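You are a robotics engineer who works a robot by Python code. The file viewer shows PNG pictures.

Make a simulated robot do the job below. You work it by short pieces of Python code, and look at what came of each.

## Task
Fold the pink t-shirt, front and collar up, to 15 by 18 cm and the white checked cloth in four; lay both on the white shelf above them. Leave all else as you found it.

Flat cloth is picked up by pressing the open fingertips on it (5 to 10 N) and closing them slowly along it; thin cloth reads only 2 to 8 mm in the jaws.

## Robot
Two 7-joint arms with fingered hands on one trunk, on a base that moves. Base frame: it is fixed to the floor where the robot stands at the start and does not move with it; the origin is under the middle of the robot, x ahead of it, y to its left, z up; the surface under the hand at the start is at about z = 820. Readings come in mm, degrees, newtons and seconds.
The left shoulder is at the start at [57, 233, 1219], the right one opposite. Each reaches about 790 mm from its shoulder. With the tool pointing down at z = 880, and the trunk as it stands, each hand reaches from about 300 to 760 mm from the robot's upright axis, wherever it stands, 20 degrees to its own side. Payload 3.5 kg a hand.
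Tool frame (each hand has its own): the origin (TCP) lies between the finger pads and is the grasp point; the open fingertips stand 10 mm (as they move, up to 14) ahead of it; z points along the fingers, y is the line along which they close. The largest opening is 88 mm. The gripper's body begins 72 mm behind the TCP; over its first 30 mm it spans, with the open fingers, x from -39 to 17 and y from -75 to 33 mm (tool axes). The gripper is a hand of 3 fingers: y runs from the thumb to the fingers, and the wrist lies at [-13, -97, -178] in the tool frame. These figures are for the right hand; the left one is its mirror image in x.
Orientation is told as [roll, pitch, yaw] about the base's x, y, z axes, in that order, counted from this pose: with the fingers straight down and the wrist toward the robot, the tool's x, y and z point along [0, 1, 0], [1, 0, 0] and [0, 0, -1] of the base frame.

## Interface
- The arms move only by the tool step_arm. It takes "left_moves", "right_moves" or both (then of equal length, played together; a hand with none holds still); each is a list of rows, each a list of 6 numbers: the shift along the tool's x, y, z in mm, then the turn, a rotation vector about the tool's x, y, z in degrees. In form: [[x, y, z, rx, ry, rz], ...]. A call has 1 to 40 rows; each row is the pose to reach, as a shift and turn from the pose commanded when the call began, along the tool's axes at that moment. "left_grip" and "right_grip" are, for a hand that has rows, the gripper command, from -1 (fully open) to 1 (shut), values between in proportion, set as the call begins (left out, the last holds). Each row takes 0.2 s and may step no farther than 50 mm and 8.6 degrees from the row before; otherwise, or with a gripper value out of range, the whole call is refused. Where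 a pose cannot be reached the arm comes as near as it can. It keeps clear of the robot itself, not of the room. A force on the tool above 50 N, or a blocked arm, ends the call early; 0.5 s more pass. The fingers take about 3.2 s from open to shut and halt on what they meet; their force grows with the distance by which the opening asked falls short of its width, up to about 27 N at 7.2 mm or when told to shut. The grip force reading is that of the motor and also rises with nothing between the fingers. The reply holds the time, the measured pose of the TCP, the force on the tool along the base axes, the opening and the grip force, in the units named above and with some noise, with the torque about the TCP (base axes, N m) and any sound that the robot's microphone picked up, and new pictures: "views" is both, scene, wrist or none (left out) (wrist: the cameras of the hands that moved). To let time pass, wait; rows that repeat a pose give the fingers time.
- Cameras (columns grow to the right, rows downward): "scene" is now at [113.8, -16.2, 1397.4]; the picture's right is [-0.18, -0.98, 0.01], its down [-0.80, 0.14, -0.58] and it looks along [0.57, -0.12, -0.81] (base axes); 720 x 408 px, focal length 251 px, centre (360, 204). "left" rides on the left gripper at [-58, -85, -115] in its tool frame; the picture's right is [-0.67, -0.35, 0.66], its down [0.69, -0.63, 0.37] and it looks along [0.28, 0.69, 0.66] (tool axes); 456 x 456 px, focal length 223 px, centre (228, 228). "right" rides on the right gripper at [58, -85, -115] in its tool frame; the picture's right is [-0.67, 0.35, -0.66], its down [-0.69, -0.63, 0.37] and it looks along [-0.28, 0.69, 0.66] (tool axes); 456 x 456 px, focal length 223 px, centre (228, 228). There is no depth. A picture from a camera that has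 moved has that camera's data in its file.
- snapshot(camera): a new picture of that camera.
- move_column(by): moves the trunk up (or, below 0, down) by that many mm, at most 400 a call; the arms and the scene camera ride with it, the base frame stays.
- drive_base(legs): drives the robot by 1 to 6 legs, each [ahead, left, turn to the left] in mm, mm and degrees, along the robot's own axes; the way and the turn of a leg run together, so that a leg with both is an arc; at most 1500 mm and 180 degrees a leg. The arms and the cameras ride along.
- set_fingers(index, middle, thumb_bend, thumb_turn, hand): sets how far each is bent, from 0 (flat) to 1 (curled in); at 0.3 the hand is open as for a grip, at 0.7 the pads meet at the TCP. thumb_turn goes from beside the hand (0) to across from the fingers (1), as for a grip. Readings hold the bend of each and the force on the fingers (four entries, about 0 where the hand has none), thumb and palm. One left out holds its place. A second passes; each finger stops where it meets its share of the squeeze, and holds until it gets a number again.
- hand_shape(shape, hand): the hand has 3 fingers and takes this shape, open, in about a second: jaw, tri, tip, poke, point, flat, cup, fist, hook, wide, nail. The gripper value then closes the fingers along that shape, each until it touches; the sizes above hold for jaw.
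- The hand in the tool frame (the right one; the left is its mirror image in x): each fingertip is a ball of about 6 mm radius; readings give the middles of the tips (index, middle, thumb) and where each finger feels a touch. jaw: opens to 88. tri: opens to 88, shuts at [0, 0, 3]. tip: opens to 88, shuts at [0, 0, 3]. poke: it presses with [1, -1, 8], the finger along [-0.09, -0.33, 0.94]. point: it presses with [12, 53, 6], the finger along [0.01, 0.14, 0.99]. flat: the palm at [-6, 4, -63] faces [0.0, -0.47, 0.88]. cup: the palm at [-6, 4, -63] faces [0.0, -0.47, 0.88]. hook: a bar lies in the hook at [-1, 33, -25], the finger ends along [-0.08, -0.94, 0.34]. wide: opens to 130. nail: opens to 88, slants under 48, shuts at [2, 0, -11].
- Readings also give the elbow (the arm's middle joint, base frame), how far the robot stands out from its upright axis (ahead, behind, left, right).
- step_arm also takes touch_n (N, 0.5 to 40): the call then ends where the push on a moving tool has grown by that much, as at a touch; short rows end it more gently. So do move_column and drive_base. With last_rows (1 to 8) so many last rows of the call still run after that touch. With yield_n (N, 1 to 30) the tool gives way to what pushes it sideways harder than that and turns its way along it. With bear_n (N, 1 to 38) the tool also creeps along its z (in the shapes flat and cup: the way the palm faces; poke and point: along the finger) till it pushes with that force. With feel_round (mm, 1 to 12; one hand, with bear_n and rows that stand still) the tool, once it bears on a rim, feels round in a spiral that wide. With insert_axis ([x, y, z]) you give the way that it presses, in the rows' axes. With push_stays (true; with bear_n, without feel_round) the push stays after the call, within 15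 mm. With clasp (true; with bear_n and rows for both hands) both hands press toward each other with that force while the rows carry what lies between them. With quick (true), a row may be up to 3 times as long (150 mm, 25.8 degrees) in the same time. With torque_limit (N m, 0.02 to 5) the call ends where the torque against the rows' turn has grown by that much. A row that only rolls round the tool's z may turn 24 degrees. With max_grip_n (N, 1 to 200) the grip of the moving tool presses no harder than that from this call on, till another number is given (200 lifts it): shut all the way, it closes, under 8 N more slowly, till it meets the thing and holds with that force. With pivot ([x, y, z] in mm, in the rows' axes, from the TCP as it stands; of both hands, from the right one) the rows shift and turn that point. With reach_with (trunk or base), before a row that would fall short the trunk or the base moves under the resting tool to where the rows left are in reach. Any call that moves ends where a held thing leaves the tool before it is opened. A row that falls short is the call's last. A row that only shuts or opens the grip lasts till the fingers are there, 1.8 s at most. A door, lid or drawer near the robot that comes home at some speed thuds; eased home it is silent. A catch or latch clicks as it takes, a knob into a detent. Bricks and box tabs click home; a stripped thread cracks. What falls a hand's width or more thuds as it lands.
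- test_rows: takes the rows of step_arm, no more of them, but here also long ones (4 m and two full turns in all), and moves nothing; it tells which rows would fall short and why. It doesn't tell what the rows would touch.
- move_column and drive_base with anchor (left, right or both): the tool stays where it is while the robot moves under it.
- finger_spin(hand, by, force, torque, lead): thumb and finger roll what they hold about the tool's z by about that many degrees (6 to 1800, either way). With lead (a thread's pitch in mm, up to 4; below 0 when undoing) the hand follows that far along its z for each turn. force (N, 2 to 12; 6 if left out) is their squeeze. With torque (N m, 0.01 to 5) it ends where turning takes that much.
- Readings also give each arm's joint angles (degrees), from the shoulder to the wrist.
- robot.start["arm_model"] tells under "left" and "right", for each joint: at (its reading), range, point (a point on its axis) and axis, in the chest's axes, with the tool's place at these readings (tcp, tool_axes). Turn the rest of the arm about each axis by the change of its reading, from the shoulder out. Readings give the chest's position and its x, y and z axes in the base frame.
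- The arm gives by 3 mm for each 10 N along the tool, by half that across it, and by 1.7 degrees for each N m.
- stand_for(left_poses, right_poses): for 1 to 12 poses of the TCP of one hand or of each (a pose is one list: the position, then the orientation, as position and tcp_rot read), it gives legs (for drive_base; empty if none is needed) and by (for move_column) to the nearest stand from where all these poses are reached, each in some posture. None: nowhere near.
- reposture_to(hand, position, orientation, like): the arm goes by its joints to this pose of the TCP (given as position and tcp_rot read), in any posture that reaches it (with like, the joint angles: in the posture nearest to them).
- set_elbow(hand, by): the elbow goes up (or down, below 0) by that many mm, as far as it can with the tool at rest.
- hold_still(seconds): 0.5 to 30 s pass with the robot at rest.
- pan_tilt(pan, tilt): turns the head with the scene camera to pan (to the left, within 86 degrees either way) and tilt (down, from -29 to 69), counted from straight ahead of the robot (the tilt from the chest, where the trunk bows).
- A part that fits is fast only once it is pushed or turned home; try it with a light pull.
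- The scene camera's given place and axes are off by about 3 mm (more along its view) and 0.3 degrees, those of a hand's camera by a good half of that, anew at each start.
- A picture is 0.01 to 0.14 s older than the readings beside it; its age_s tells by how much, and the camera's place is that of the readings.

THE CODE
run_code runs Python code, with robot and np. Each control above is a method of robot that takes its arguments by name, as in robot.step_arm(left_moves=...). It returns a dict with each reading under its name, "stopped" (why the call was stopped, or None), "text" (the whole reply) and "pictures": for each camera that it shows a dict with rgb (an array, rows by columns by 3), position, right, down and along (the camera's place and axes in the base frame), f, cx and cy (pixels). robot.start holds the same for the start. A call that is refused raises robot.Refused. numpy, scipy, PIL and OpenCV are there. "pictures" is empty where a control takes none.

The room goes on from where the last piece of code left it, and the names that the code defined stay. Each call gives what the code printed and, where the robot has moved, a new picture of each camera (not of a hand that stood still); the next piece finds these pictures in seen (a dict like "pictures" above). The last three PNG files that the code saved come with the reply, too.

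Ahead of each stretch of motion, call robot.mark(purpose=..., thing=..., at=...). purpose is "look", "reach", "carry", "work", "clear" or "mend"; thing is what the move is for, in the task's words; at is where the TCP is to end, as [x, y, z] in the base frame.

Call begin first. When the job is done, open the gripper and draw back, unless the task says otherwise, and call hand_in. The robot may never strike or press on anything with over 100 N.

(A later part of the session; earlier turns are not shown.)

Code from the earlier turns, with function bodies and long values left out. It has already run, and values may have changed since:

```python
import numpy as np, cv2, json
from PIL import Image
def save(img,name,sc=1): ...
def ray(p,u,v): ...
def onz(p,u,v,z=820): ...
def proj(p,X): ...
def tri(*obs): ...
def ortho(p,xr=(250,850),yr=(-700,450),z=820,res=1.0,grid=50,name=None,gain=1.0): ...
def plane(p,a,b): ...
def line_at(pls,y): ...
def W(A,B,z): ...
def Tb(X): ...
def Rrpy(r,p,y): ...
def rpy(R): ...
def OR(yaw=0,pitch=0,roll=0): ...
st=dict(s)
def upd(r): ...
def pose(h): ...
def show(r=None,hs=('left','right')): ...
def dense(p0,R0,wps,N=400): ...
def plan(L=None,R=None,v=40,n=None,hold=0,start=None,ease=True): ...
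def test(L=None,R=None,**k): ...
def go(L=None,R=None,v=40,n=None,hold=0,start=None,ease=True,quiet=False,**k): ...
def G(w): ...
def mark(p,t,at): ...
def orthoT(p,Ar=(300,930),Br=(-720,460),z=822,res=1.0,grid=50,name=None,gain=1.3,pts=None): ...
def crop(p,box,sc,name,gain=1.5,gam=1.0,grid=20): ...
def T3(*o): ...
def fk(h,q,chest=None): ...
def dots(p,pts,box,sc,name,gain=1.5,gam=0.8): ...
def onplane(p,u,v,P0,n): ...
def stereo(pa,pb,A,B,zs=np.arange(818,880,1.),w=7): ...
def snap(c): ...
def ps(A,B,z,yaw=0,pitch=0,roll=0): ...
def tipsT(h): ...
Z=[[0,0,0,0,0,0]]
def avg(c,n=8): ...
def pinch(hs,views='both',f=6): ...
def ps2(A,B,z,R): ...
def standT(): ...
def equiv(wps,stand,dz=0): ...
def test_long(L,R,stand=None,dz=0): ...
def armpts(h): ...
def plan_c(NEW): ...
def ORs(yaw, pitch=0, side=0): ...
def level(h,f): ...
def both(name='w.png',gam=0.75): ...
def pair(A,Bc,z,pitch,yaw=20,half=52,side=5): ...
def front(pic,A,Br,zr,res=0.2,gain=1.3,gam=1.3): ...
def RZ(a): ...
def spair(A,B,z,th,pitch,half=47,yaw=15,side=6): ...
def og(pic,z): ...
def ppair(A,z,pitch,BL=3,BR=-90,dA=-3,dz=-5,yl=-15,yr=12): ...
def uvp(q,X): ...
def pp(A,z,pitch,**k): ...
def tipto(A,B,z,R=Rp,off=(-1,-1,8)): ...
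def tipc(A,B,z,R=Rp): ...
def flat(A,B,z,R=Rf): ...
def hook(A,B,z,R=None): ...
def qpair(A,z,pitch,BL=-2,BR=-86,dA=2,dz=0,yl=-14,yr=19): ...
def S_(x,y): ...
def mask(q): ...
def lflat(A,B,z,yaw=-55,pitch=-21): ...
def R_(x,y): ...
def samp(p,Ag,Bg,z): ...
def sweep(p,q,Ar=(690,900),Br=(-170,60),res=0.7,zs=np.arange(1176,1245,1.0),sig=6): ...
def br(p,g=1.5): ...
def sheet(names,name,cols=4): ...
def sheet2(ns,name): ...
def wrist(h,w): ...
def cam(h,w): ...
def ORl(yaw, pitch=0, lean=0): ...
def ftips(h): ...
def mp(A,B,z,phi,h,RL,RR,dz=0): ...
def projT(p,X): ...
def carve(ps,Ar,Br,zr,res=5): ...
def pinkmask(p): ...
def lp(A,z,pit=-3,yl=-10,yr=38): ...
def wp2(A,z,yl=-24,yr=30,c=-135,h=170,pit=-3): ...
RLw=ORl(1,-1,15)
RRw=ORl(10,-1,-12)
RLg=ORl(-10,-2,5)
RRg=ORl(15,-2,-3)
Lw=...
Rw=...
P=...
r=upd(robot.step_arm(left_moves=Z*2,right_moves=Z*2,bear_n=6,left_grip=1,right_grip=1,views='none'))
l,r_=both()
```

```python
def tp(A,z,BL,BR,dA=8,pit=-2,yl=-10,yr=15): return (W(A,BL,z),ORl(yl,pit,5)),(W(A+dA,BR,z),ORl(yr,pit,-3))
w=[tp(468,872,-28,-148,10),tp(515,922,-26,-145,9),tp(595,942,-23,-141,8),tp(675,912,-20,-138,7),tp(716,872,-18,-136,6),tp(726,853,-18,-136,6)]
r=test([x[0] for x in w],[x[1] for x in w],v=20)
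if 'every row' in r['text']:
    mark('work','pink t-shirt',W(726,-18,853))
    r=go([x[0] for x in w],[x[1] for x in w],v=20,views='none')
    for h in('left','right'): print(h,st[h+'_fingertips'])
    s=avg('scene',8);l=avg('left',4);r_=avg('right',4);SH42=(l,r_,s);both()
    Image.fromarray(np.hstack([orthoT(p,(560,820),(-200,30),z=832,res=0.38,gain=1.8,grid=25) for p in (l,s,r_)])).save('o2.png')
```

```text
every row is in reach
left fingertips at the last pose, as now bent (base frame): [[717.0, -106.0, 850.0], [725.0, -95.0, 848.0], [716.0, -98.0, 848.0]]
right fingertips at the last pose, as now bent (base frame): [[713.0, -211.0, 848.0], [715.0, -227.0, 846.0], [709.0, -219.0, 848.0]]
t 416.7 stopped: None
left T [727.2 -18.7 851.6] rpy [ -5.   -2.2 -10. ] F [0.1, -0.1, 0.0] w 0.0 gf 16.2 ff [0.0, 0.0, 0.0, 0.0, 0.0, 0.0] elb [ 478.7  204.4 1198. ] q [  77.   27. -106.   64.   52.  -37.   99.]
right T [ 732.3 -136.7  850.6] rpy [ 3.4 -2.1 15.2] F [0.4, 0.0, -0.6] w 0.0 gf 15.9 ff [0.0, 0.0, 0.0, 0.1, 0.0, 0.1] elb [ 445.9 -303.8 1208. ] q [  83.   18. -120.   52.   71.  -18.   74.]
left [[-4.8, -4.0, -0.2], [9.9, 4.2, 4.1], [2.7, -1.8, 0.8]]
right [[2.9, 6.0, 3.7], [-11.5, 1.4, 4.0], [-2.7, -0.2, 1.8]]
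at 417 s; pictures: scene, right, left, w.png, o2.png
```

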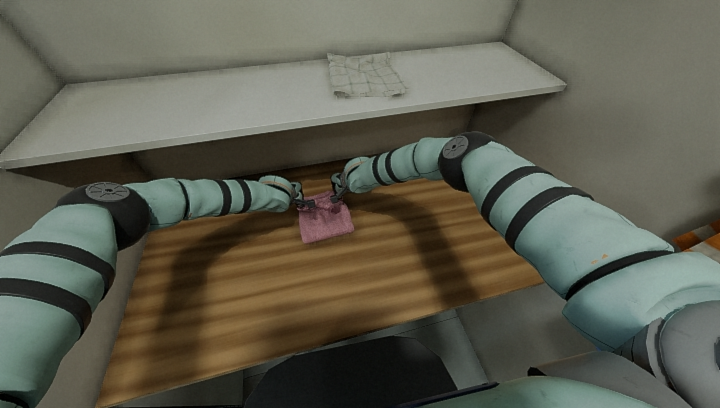

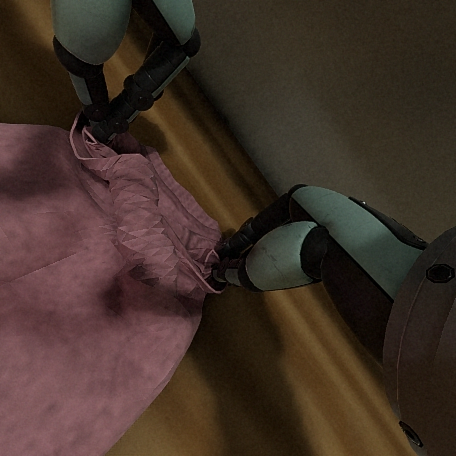

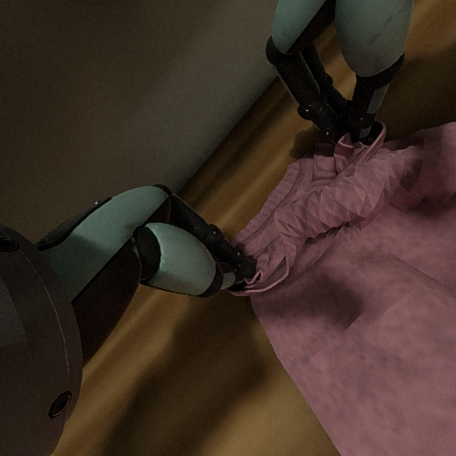

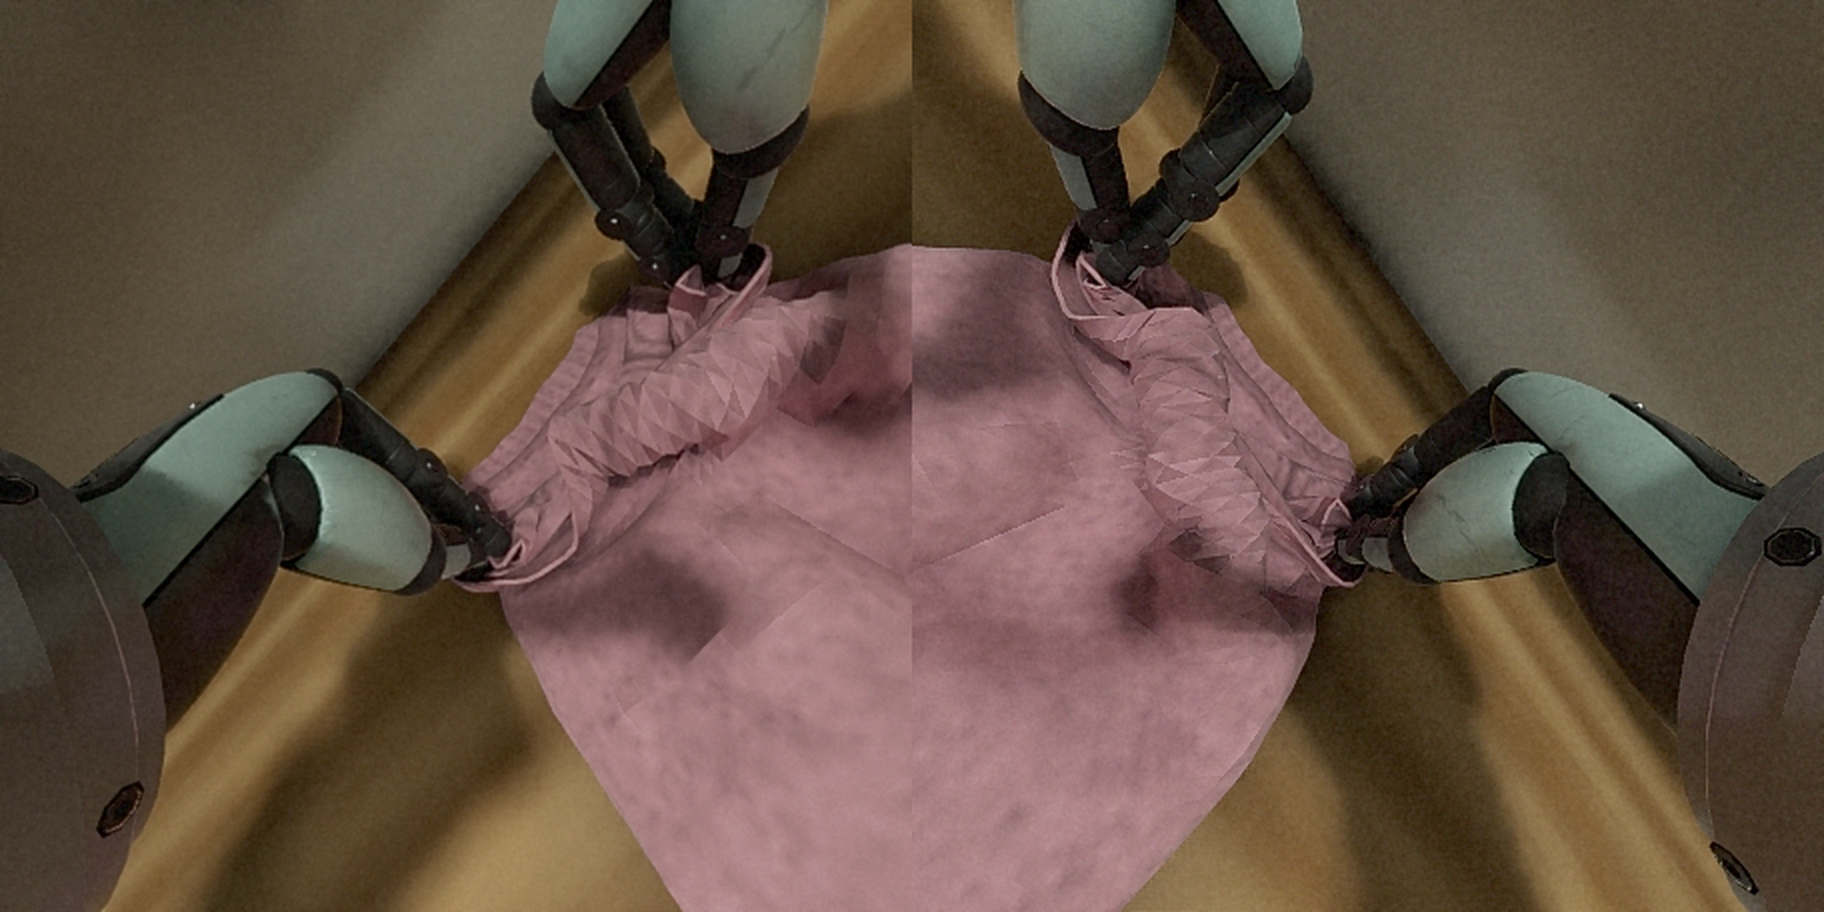

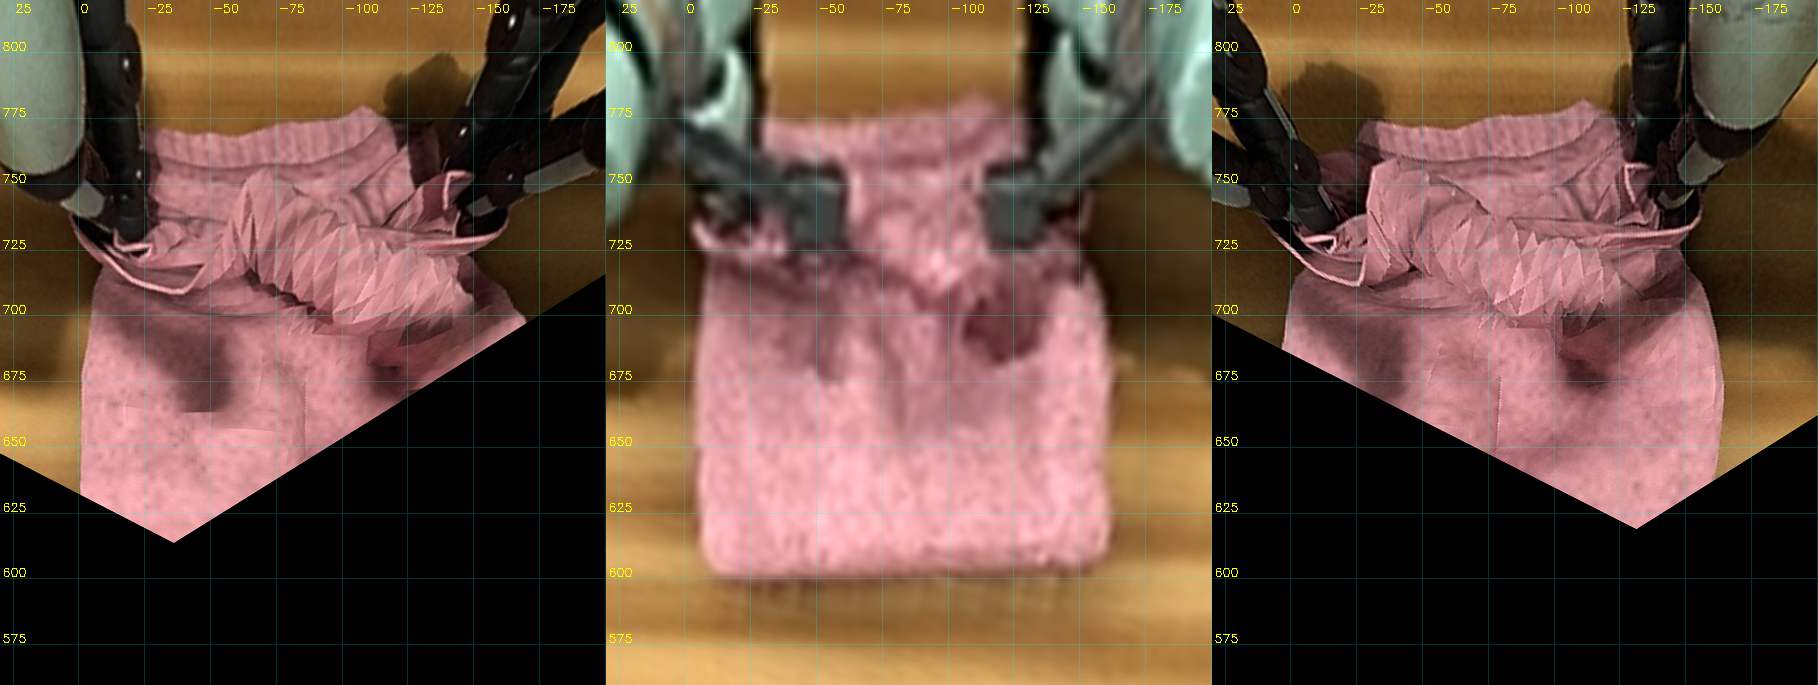

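```python
l=avg('left',10);r_=avg('right',10)
a=crop(l,(215,100,435,320),4,None,gain=2.1,gam=0.9)
b=crop(r_,(50,95,270,315),4,None,gain=2.1,gam=0.9)
Image.fromarray(np.hstack([a,b])).save('c.png')
Ag,Bg,H,Cc,I=sweep(l,r_,Ar=(640,800),Br=(-170,10),zs=np.arange(820,880,1.0),sig=4)
print('   ',*['%4d'%b for b in range(0,-170,-10)])
for a in range(780,645,-10):
    i=int((800-a)/0.7)
    print(a,*[('%4d'%(H[i,int((10-b)/0.7)]-822) if Cc[i,int((10-b)/0.7)]>0.55 else '   .') for b in range(0,-170,-10)])
```

```text
0  -10  -20  -30  -40  -50  -60  -70  -80  -90 -100 -110 -120 -130 -140 -150 -160
780   17   56    .   49   25   24   56   25   57   57   57   24   44    .    .    .    .
770   47   21   47   53   32   32   33   39   40   40   32   32   52    .   52    .    8
760    .    .   39    .   42   41   41   24   48   48   42   43   57   19    .    .   56
750   55    .    .    7   57   48   48   29   55   55   50   15   50    .    .    .   48
740   54    .    .    .   57   46   56   44   44   27   57    .   54    .    .   38   35
730    .   57   49    5    .   55    .   53   56    .   57    .    .   45    .   46   21
720    .   23    .   29    .    .    .   57   41    6    .    .    .    .    .   13   12
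710    .   20   14    .    .   -2    .    .    .    .    .    .    .   19   57   45    .
700    .   22   18   13    7    4    .    .    .    .    .    .   23    0    .   57   49
690    .   21   24   19   12   45    .    .    .   -1    .   51    .   24    .   27    .
680    .    .    0   22   31   30   31    .   36    .   26    .    .   36   20    .    .
670    .    .    .    .    .    .   36   56    .   24   24   24    .    .    .    .    .
660    .    .    .    .    .    .    .    .    .    .   29    .    .    .    .    .    .
650    .    .    .    .    .    .    .    .    4    .    .    .    .    .    .    .    .
at 420 s; pictures: c.png
```

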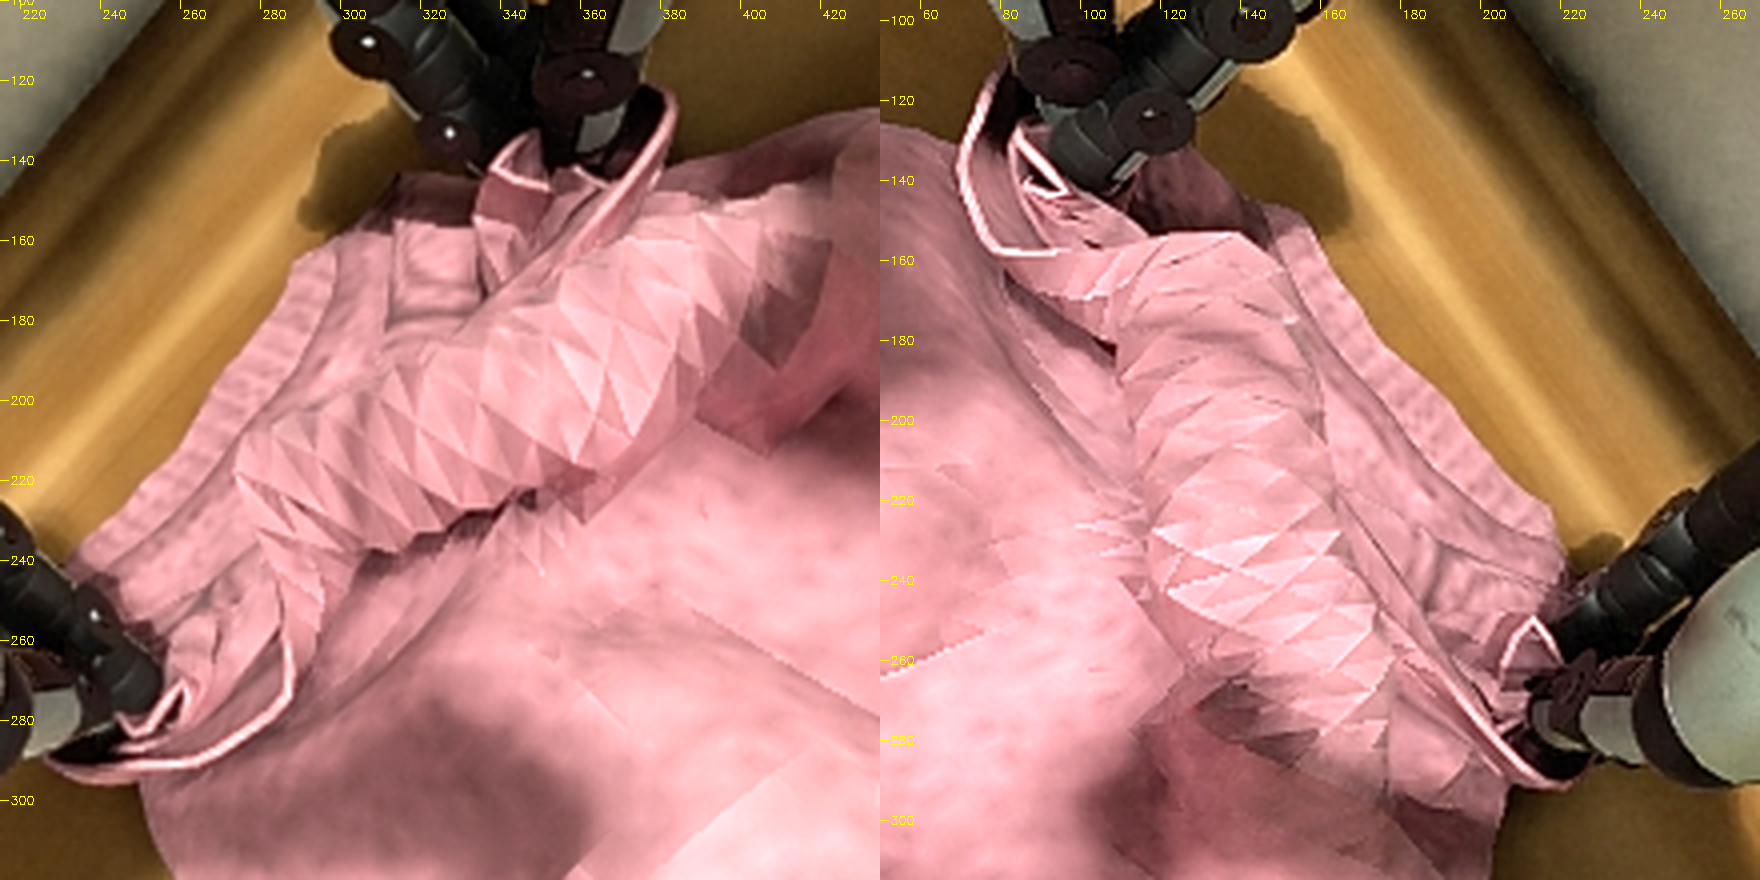

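```python
mark('clear','pink t-shirt',W(745,-18,885))
w=[tp(733,849,-18,-136,6),tp(742,848,-18,-136,6)]
r=go([x[0] for x in w],[x[1] for x in w],n=4,hold=1,left_grip=G(18),right_grip=G(18),views='none')
w=[tp(752,851,-18,-136,6),tp(754,868,-18,-136,6),tp(750,892,-18,-136,6)]
r=go([x[0] for x in w],[x[1] for x in w],v=12,views='none')
s=avg('scene',8);l=avg('left',6);r_=avg('right',6);SH43=(l,r_,s);both()
Image.fromarray(np.hstack([orthoT(p,(560,820),(-200,30),z=836,res=0.38,gain=1.8,grid=25) for p in (l,s,r_)])).save('o2.png')
```

```text
t 422.5 stopped: None
left T [742.  -17.2 847.8] rpy [ -4.9  -1.6 -10. ] F [-2.7, -0.6, 0.3] w 19.1 gf 0.1 ff [0.0, 0.0, 0.1, 0.2, 0.0, 0.0] elb [ 478.2  191.2 1194. ] q [  77.   24. -108.   57.   58.  -33.   92.]
right T [ 748.1 -135.1  848.2] rpy [ 2.9 -1.6 14.8] F [-0.2, -0.3, -0.6] w 18.9 gf 0.0 ff [0.0, 0.0, 0.1, 0.1, 0.1, 0.0] elb [ 441.3 -290.2 1189. ] q [  80.   14. -116.   42.   88.  -20.   53.]
t 424.4 stopped: None
left T [749.4 -17.5 891.9] rpy [ -5.   -2.1 -10. ] F [0.6, -0.2, 0.6] w 19.1 gf 0.1 ff [0.1, 0.0, 0.0, 0.0, 0.0, 0.0] elb [ 485.   202.1 1227. ] q [  82.   28. -108.   64.   62.  -36.   92.]
right T [ 755.8 -135.8  892.2] rpy [ 3.2 -2.2 15.3] F [0.1, -0.7, -1.9] w 18.9 gf 0.1 ff [0.0, 0.0, 0.0, 0.1, 0.0, 0.0] elb [ 449.1 -305.4 1224. ] q [  85.   19. -114.   50.   87.  -22.   56.]
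at 424 s; pictures: scene, right, left, w.png, o2.png
```

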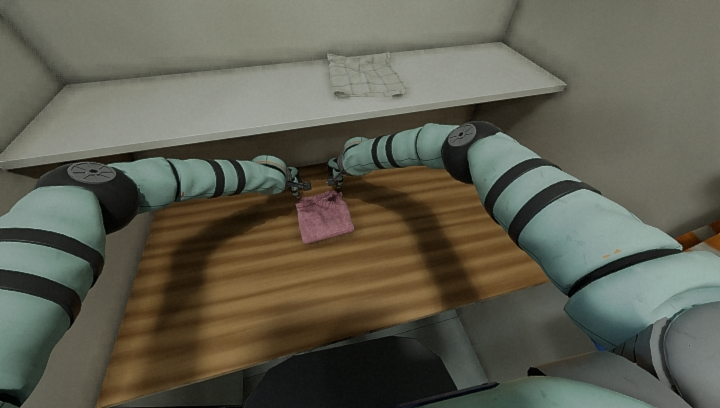

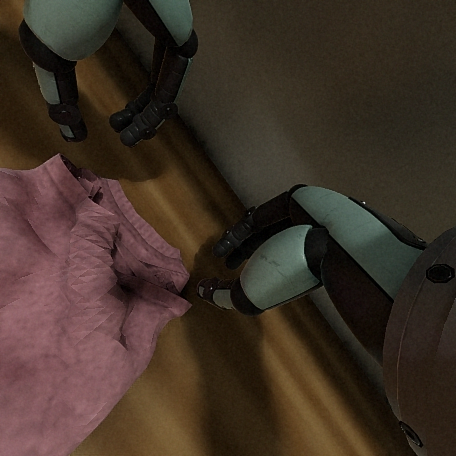

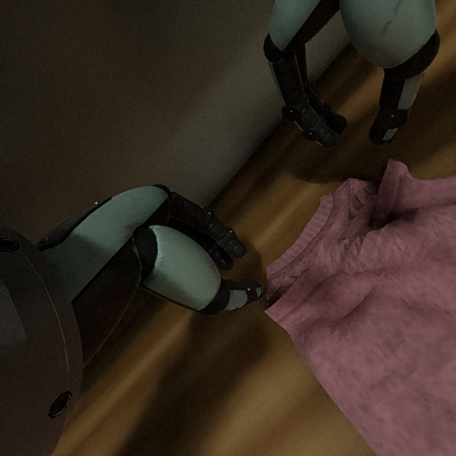

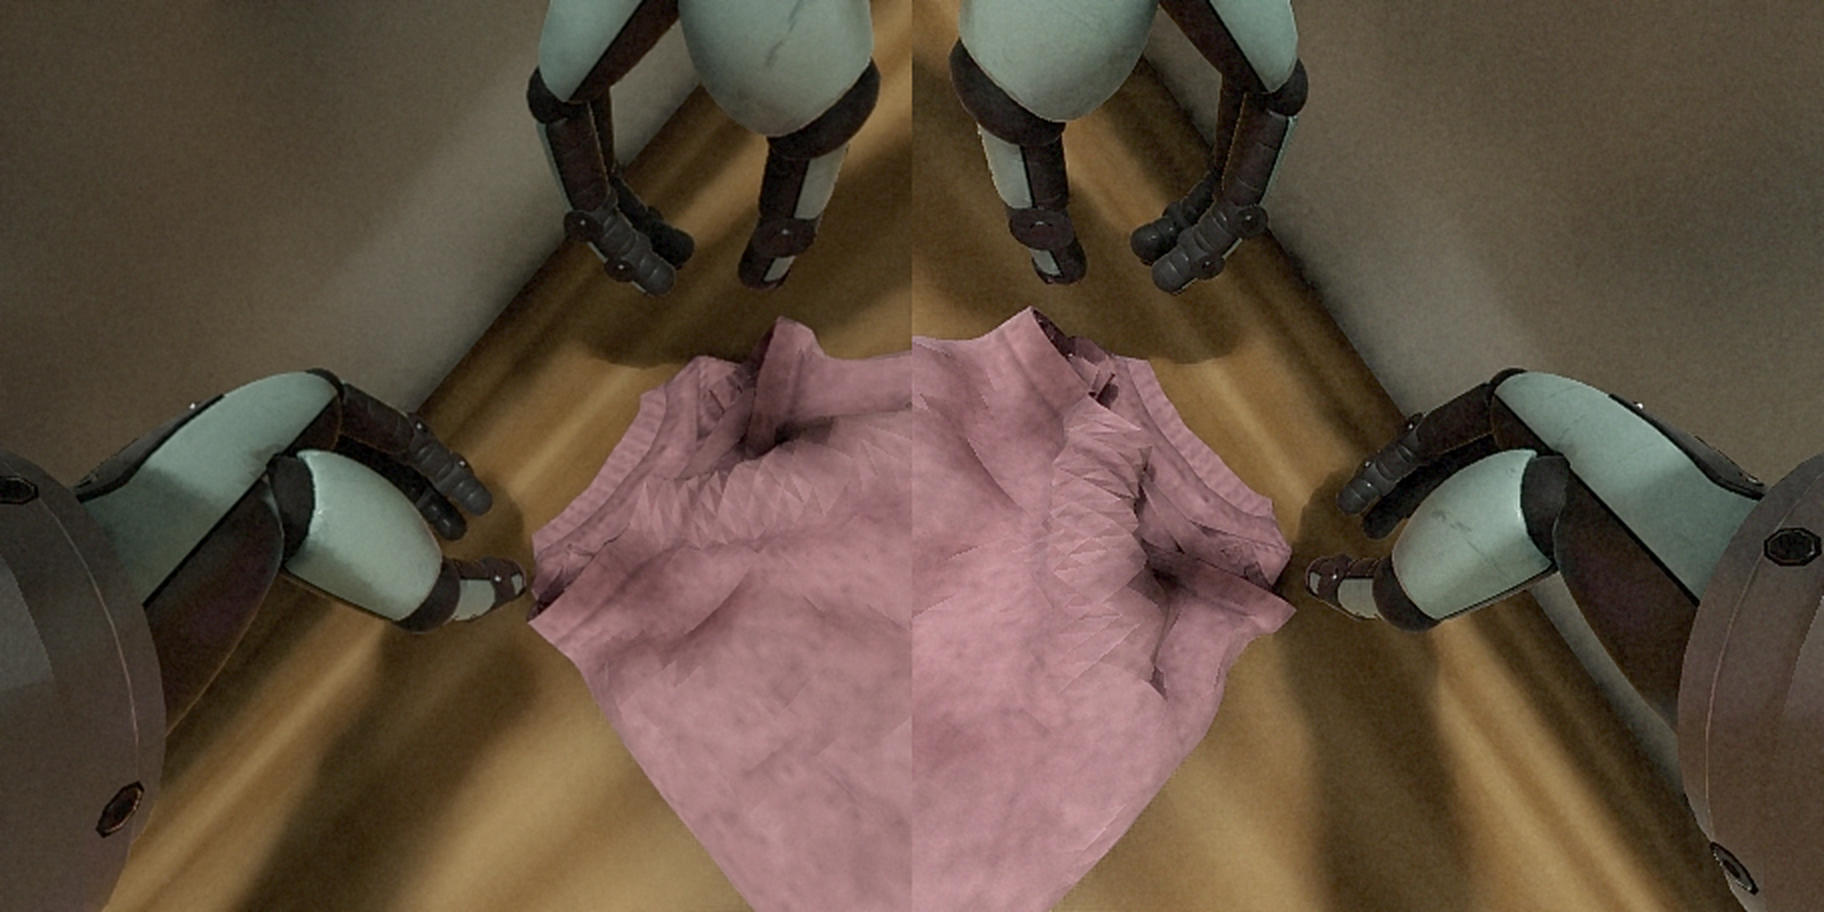

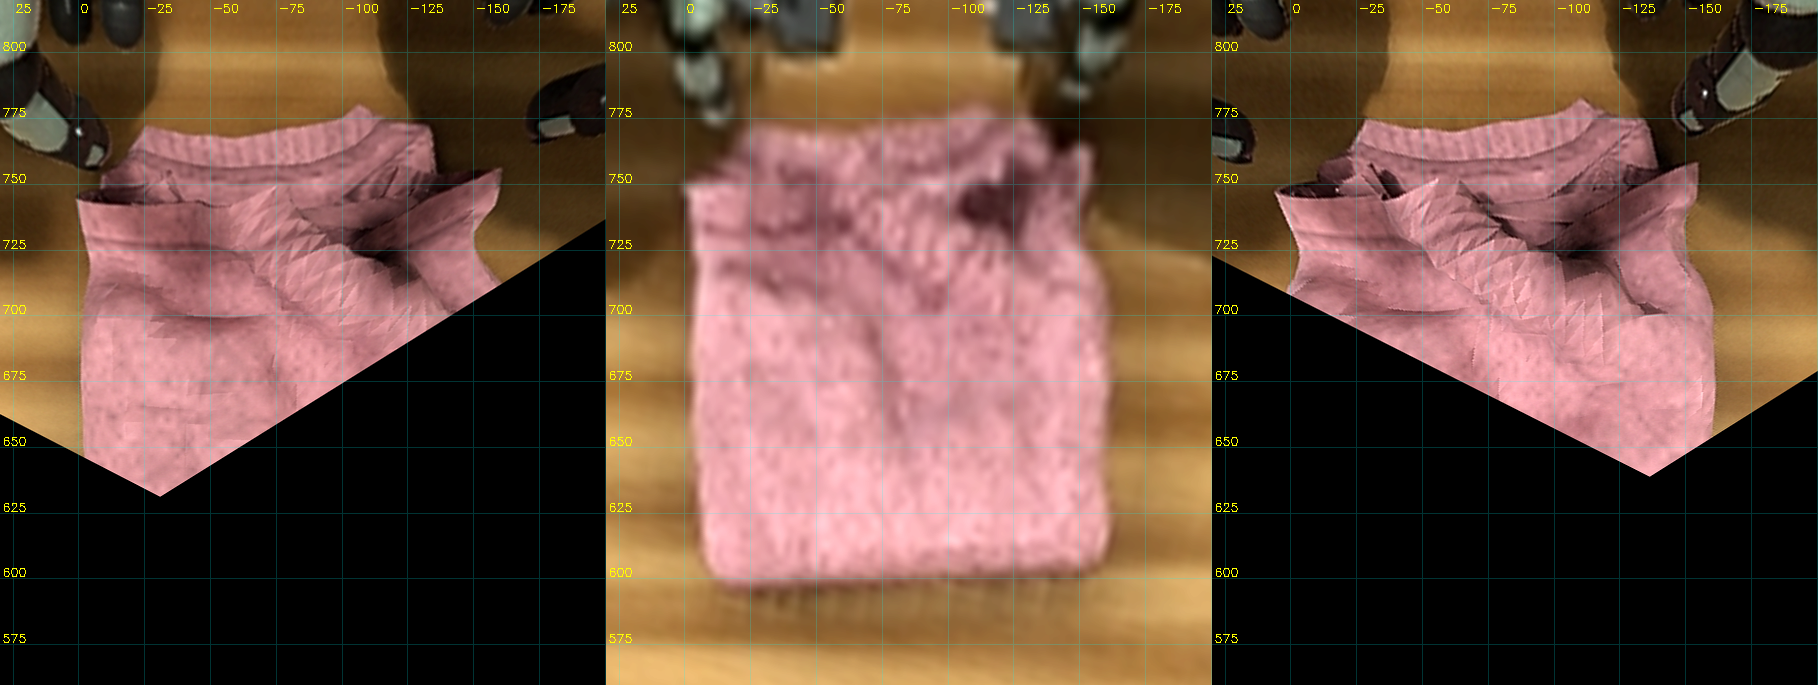

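```python
print('hem R',T3((l,390,159),(r_,191,305)),'hem L',T3((l,264,312),(r_,60,153)),'pit',T3((l,392,217),(r_,125,288)))
print('collar tips',T3((l,322,197),(r_,180,249)),T3((l,266,268),(r_,118,180)),'R shoulder',T3((l,349,178),(r_,190,275)))
RLg=ORl(-11,3,4);RRg=ORl(13,3,-4)
gl=(W(754,-22,832),RLg);gr=(W(754,-126,832),RRg)
r=test([(W(754,-21,870),RLg),gl],[(W(754,-127,870),RRg),gr],v=14)
```

```text
hem R (array([ 746.6, -149.2,  852.7]), [0.8, 0.8]) hem L (array([740. ,  -1.7, 846.9]), [1.6, 1.6]) pit (array([ 715.1, -109. ,  856.9]), [0.6, 0.6])
collar tips (array([ 786.1, -109.6,  829.7]), [1.6, 1.6]) (array([780.8, -23.5, 825.6]), [1.3, 1.3]) R shoulder (array([ 775.1, -134.2,  833.8]), [1.2, 1.2])
right hand would fall short: row 6 (row 6: the arm is stretched; short by 5.0 mm and 0.0 degrees; the last pose is in reach with the trunk moved by -100.0 mm; with reach_with the robot looks for a place from which the rows are in reach)
left fingertips at the last pose, as now bent (base frame): [[759.0, -118.0, 829.0], [763.0, -105.0, 828.0], [731.0, -104.0, 830.0]]
right fingertips at the last pose, as now bent (base frame): [[748.0, -206.0, 828.0], [750.0, -219.0, 827.0], [718.0, -214.0, 831.0]]
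at 424 s; pictures: scene
```

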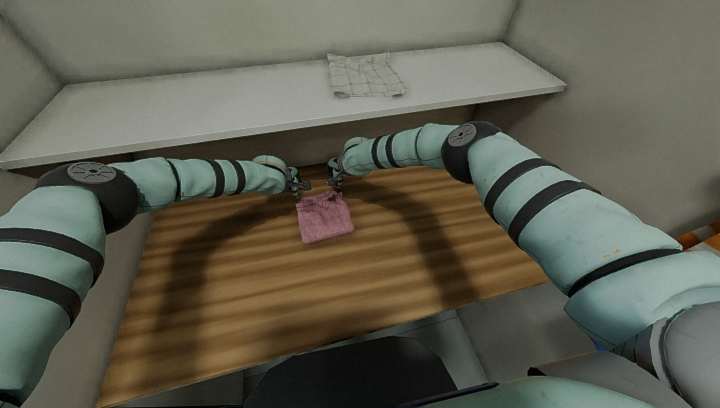

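```python
RLg=ORl(-11,2,4);RRg=ORl(13,2,-7)
gl=(W(764,-22,831),RLg);gr=(W(763,-126,831),RRg)
for dz in (-30,-45,-60): print(dz,test_long([gl],[gr],standT(),dz)[:130])
```

```text
-30 every row is in reach
-45 every row is in reach
-60 every row is in reach
at 424 s; pictures: scene
```

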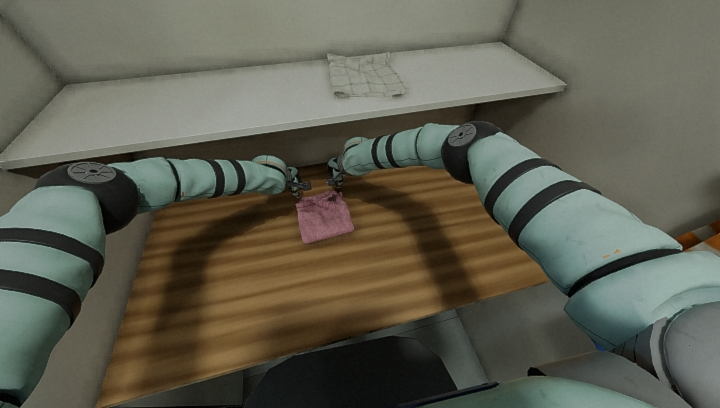

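```python
mark('reach','pink t-shirt',W(763,-22,832))
r=go([(W(746,-22,903),RLg)],[(W(744,-127,905),RRg)],n=4,left_grip=G(38),right_grip=G(38),views='none')
r=upd(robot.move_column(by=-35));show(r)
print(ftips('left'),ftips('right'))
l=avg('left',5);r_=avg('right',5);both()
P=np.vstack([tipsT('left'),tipsT('right')])
Image.fromarray(np.vstack([np.hstack([orthoT(p,(690,810),(-170,20),z=z,res=0.25,gain=2,grid=25,pts=P) for p in (l,r_)]) for z in (848,828)])).save('o2.png')
```

```text
t 425.4 stopped: None
left T [746.1 -22.3 903.4] rpy [ -3.8   2.  -11. ] F [-0.3, -0.1, -1.0] w 36.8 gf 0.1 ff [0.0, 0.1, 0.0, 0.0, 0.0, 0.0] elb [ 487.   193.3 1239. ] q [  85.   27. -108.   62.   76.  -38.   81.]
right T [ 743.5 -127.3  904.9] rpy [ 6.5  1.9 13.1] F [-0.9, -0.6, -1.7] w 37.0 gf 0.0 ff [0.1, 0.0, 0.0, 0.0, 0.0, 0.0] elb [ 449.8 -311.4 1234. ] q [  86.   21. -111.   53.   95.  -28.   54.]
t 426.4 stopped: None
left T [744.5 -22.1 868.7] rpy [ -3.8   2.  -11. ] F [-1.2, 1.2, 0.5] w 36.8 gf 0.1 ff [0.0, 0.0, 0.1, 0.0, 0.0, 0.1] elb [ 467.1  226.2 1112. ] q [ 65.  28. -66.  65.  60. -62.  70.]
right T [ 741.8 -128.2  871.1] rpy [ 6.8  2.  12.7] F [0.0, 0.1, -0.2] w 37.0 gf 0.2 ff [0.0, 0.0, 0.0, 0.0, 0.1, 0.1] elb [ 431.5 -344.7 1119. ] q [ 68.  23. -68.  57.  68. -53.  53.]
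[[767.5, -31.7, 864.9], [769.9, -18.1, 865.0], [719.6, -17.6, 866.0]] [[765.2, -118.0, 867.9], [767.6, -130.8, 866.0], [716.5, -133.5, 869.2]]
at 426 s; pictures: scene, right, left, w.png, o2.png
```

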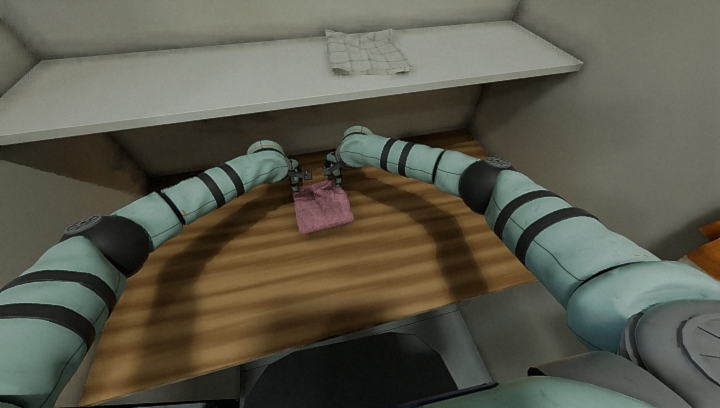

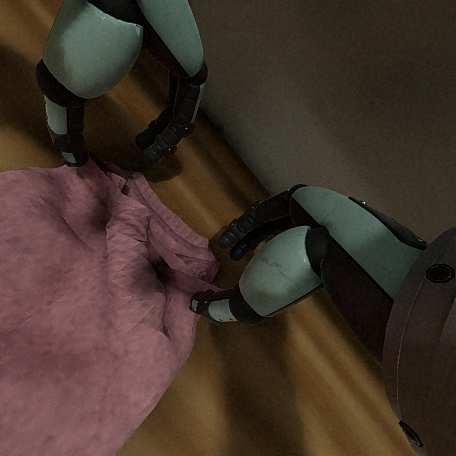

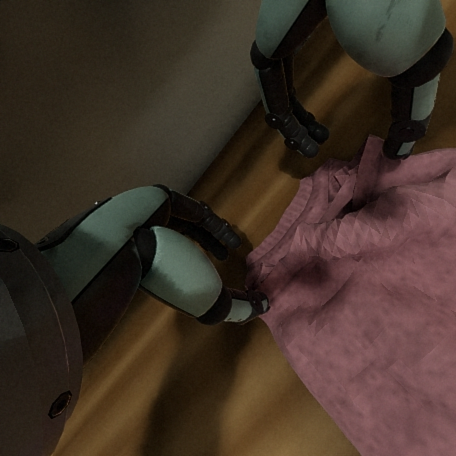

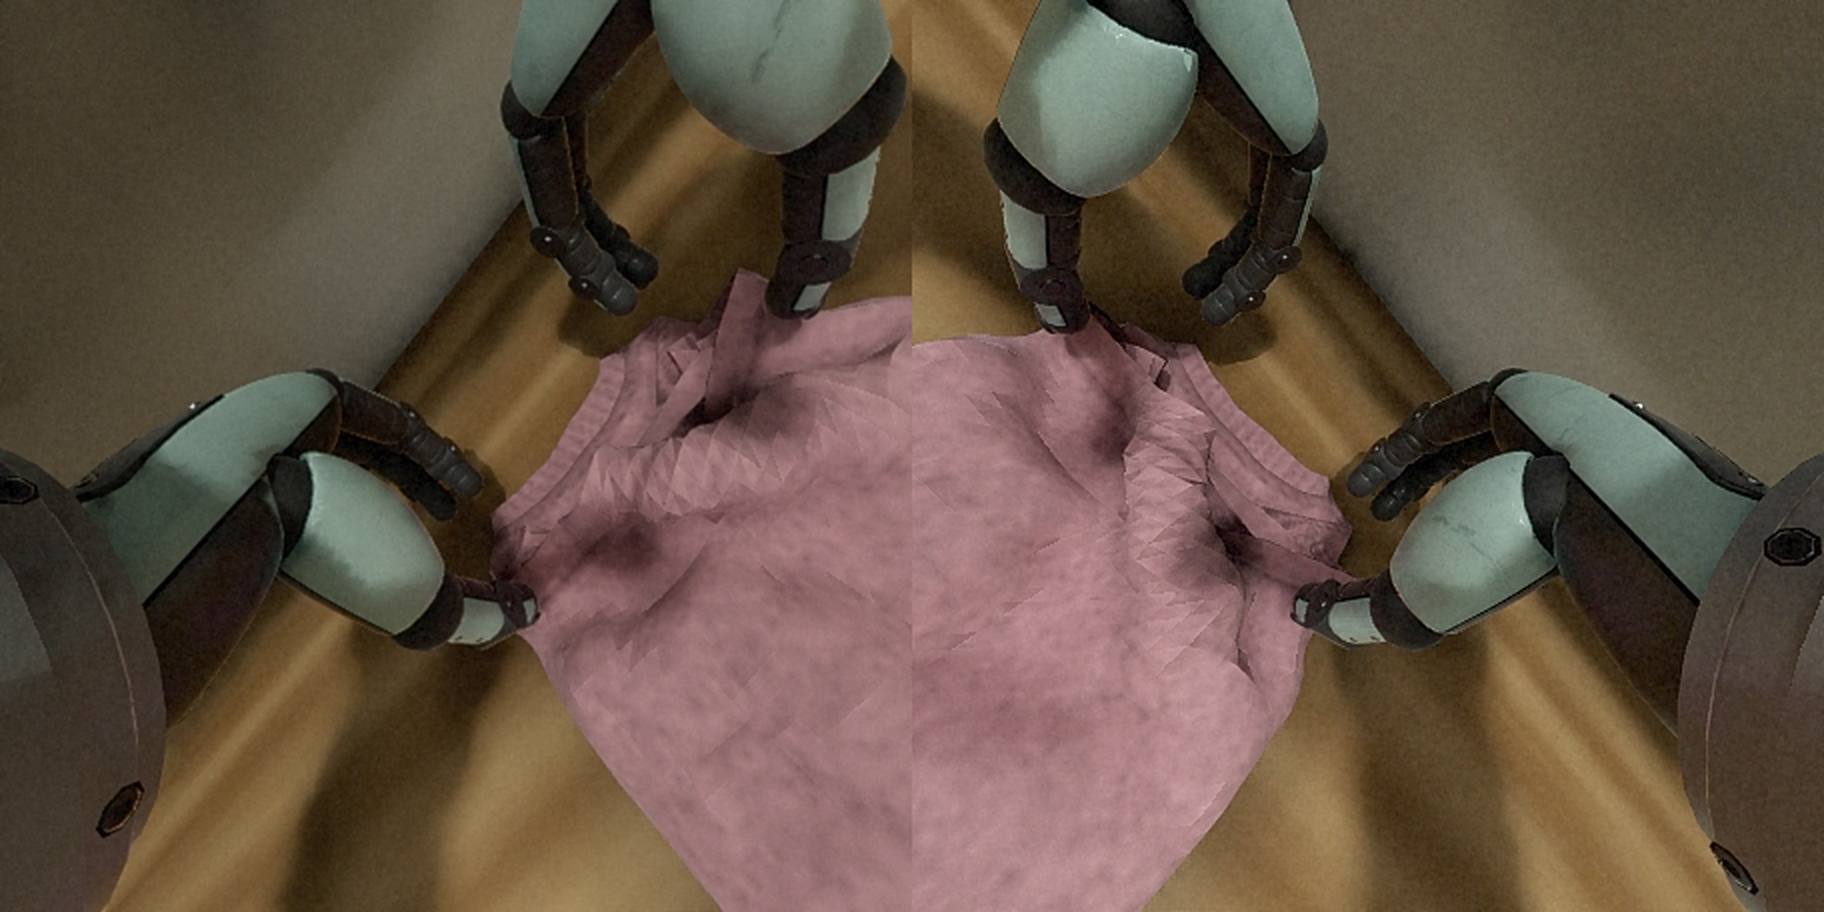

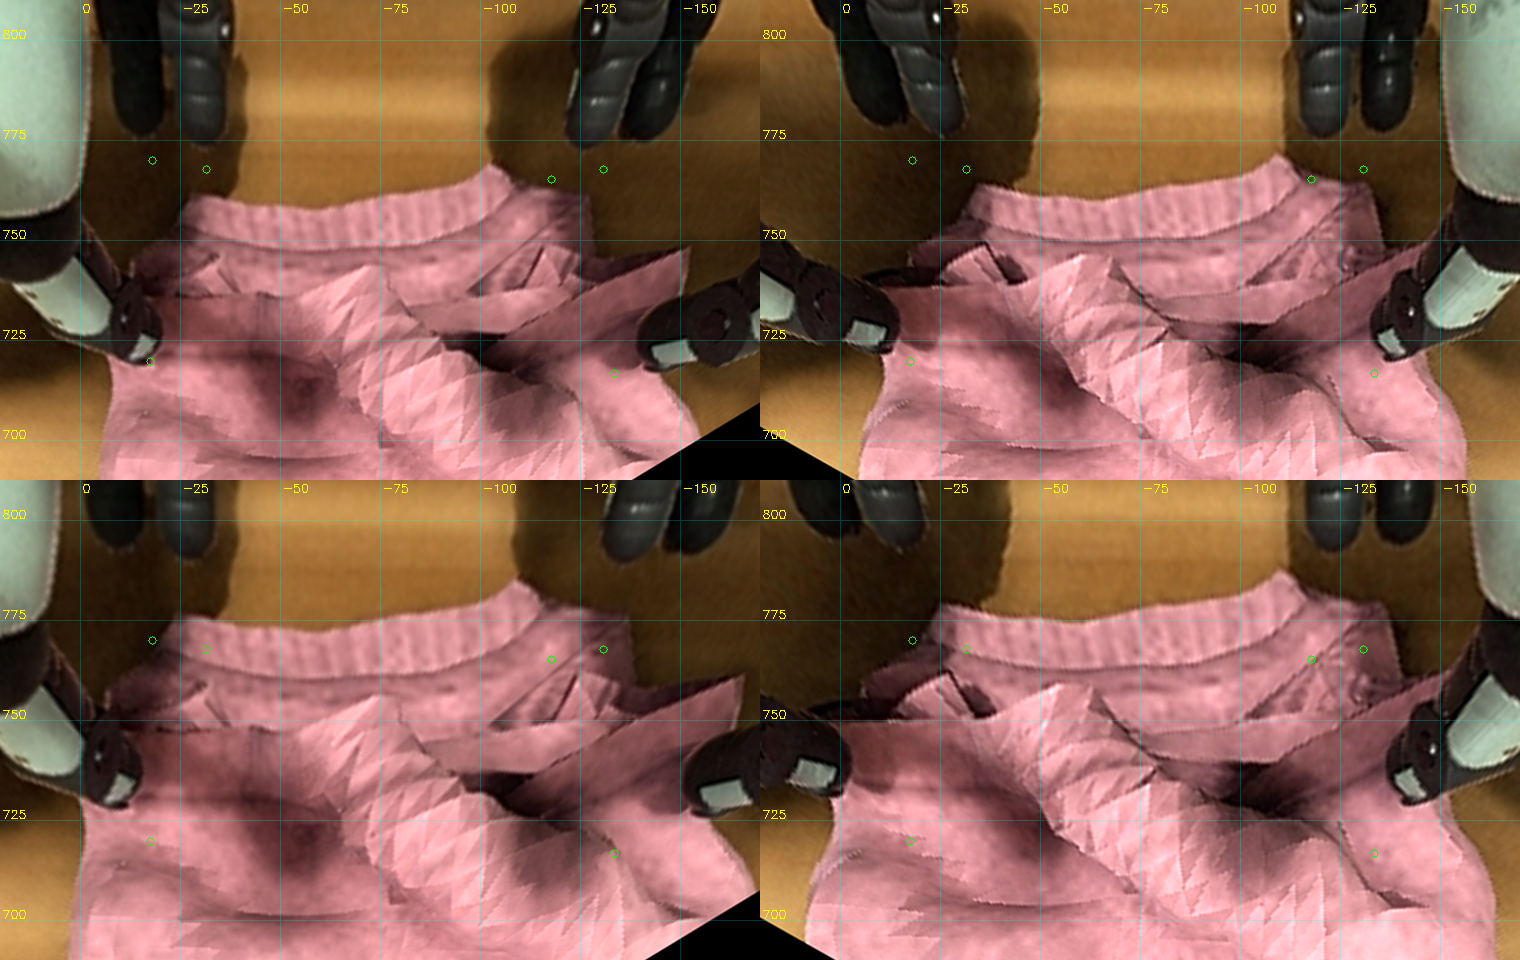

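```python
Lw=[(W(746,-22,855),RLg),(W(758,-22,843),RLg),(W(762,-22,834),RLg)]
Rw=[(W(745,-127,859),RRg),(W(760,-126,845),RRg),(W(765,-126,834),RRg)]
r=test(Lw,Rw,v=9)
if 'every row' in r['text']:
    mark('work','pink t-shirt',W(762,-22,832))
    r=go(Lw,Rw,v=9,views='none')
    r=upd(robot.step_arm(left_moves=Z*2,right_moves=Z*2,bear_n=7,views='none'));show(r)
    print(ftips('left'),ftips('right'))
    l=avg('left',5);r_=avg('right',5);both()
    P=np.vstack([tipsT('left'),tipsT('right')])
    Image.fromarray(np.hstack([orthoT(p,(690,820),(-170,20),z=829,res=0.25,gain=2,grid=25,pts=P) for p in (l,r_)])).save('o2.png')
```

```text
every row is in reach
left fingertips at the last pose, as now bent (base frame): [[778.0, -123.0, 830.0], [782.0, -109.0, 829.0], [732.0, -103.0, 831.0]]
right fingertips at the last pose, as now bent (base frame): [[772.0, -204.0, 829.0], [773.0, -218.0, 828.0], [722.0, -215.0, 831.0]]
t 428.4 stopped: None
left T [762.7 -22.5 835.2] rpy [ -3.9   2.1 -11. ] F [-1.5, 0.8, 6.1] w 38.6 gf 0.0 ff [0.0, 0.0, 0.0, 0.0, 0.0, 0.0] elb [ 464.8  193.7 1101. ] q [ 65.  21. -67.  51.  59. -53.  61.]
right T [ 765.2 -125.   834.8] rpy [ 7.   2.2 13.2] F [-1.7, -1.0, 3.2] w 38.2 gf 0.2 ff [0.0, 0.0, 0.0, 0.1, 0.1, 0.1] elb [ 432.5 -284.2 1110. ] q [ 69.  12. -66.  32.  75. -44.  33.]
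t 429.2 stopped: None
left T [762.4 -22.7 834.8] rpy [ -3.9   2.1 -11. ] F [-2.7, 0.6, 4.8] w 39.3 gf 0.1 ff [0.1, 0.0, 0.1, 0.0, 0.0, 0.0] elb [ 464.8  193.7 1101. ] q [ 65.  21. -67.  51.  60. -53.  61.]
right T [ 765.7 -124.8  834.4] rpy [ 6.9  2.3 13.1] F [-2.7, -0.7, 5.3] w 38.9 gf 0.1 ff [0.0, 0.0, 0.0, 0.0, 0.1, 0.1] elb [ 433.1 -280.1 1110. ] q [ 69.  11. -65.  31.  76. -44.  31.]
[[785.4, -32.3, 830.9], [787.8, -18.8, 831.0], [736.9, -18.2, 833.9]] [[789.1, -114.4, 831.1], [791.6, -127.3, 829.2], [739.6, -130.4, 832.5]]
at 429 s; pictures: scene, right, left, w.png, o2.png
```

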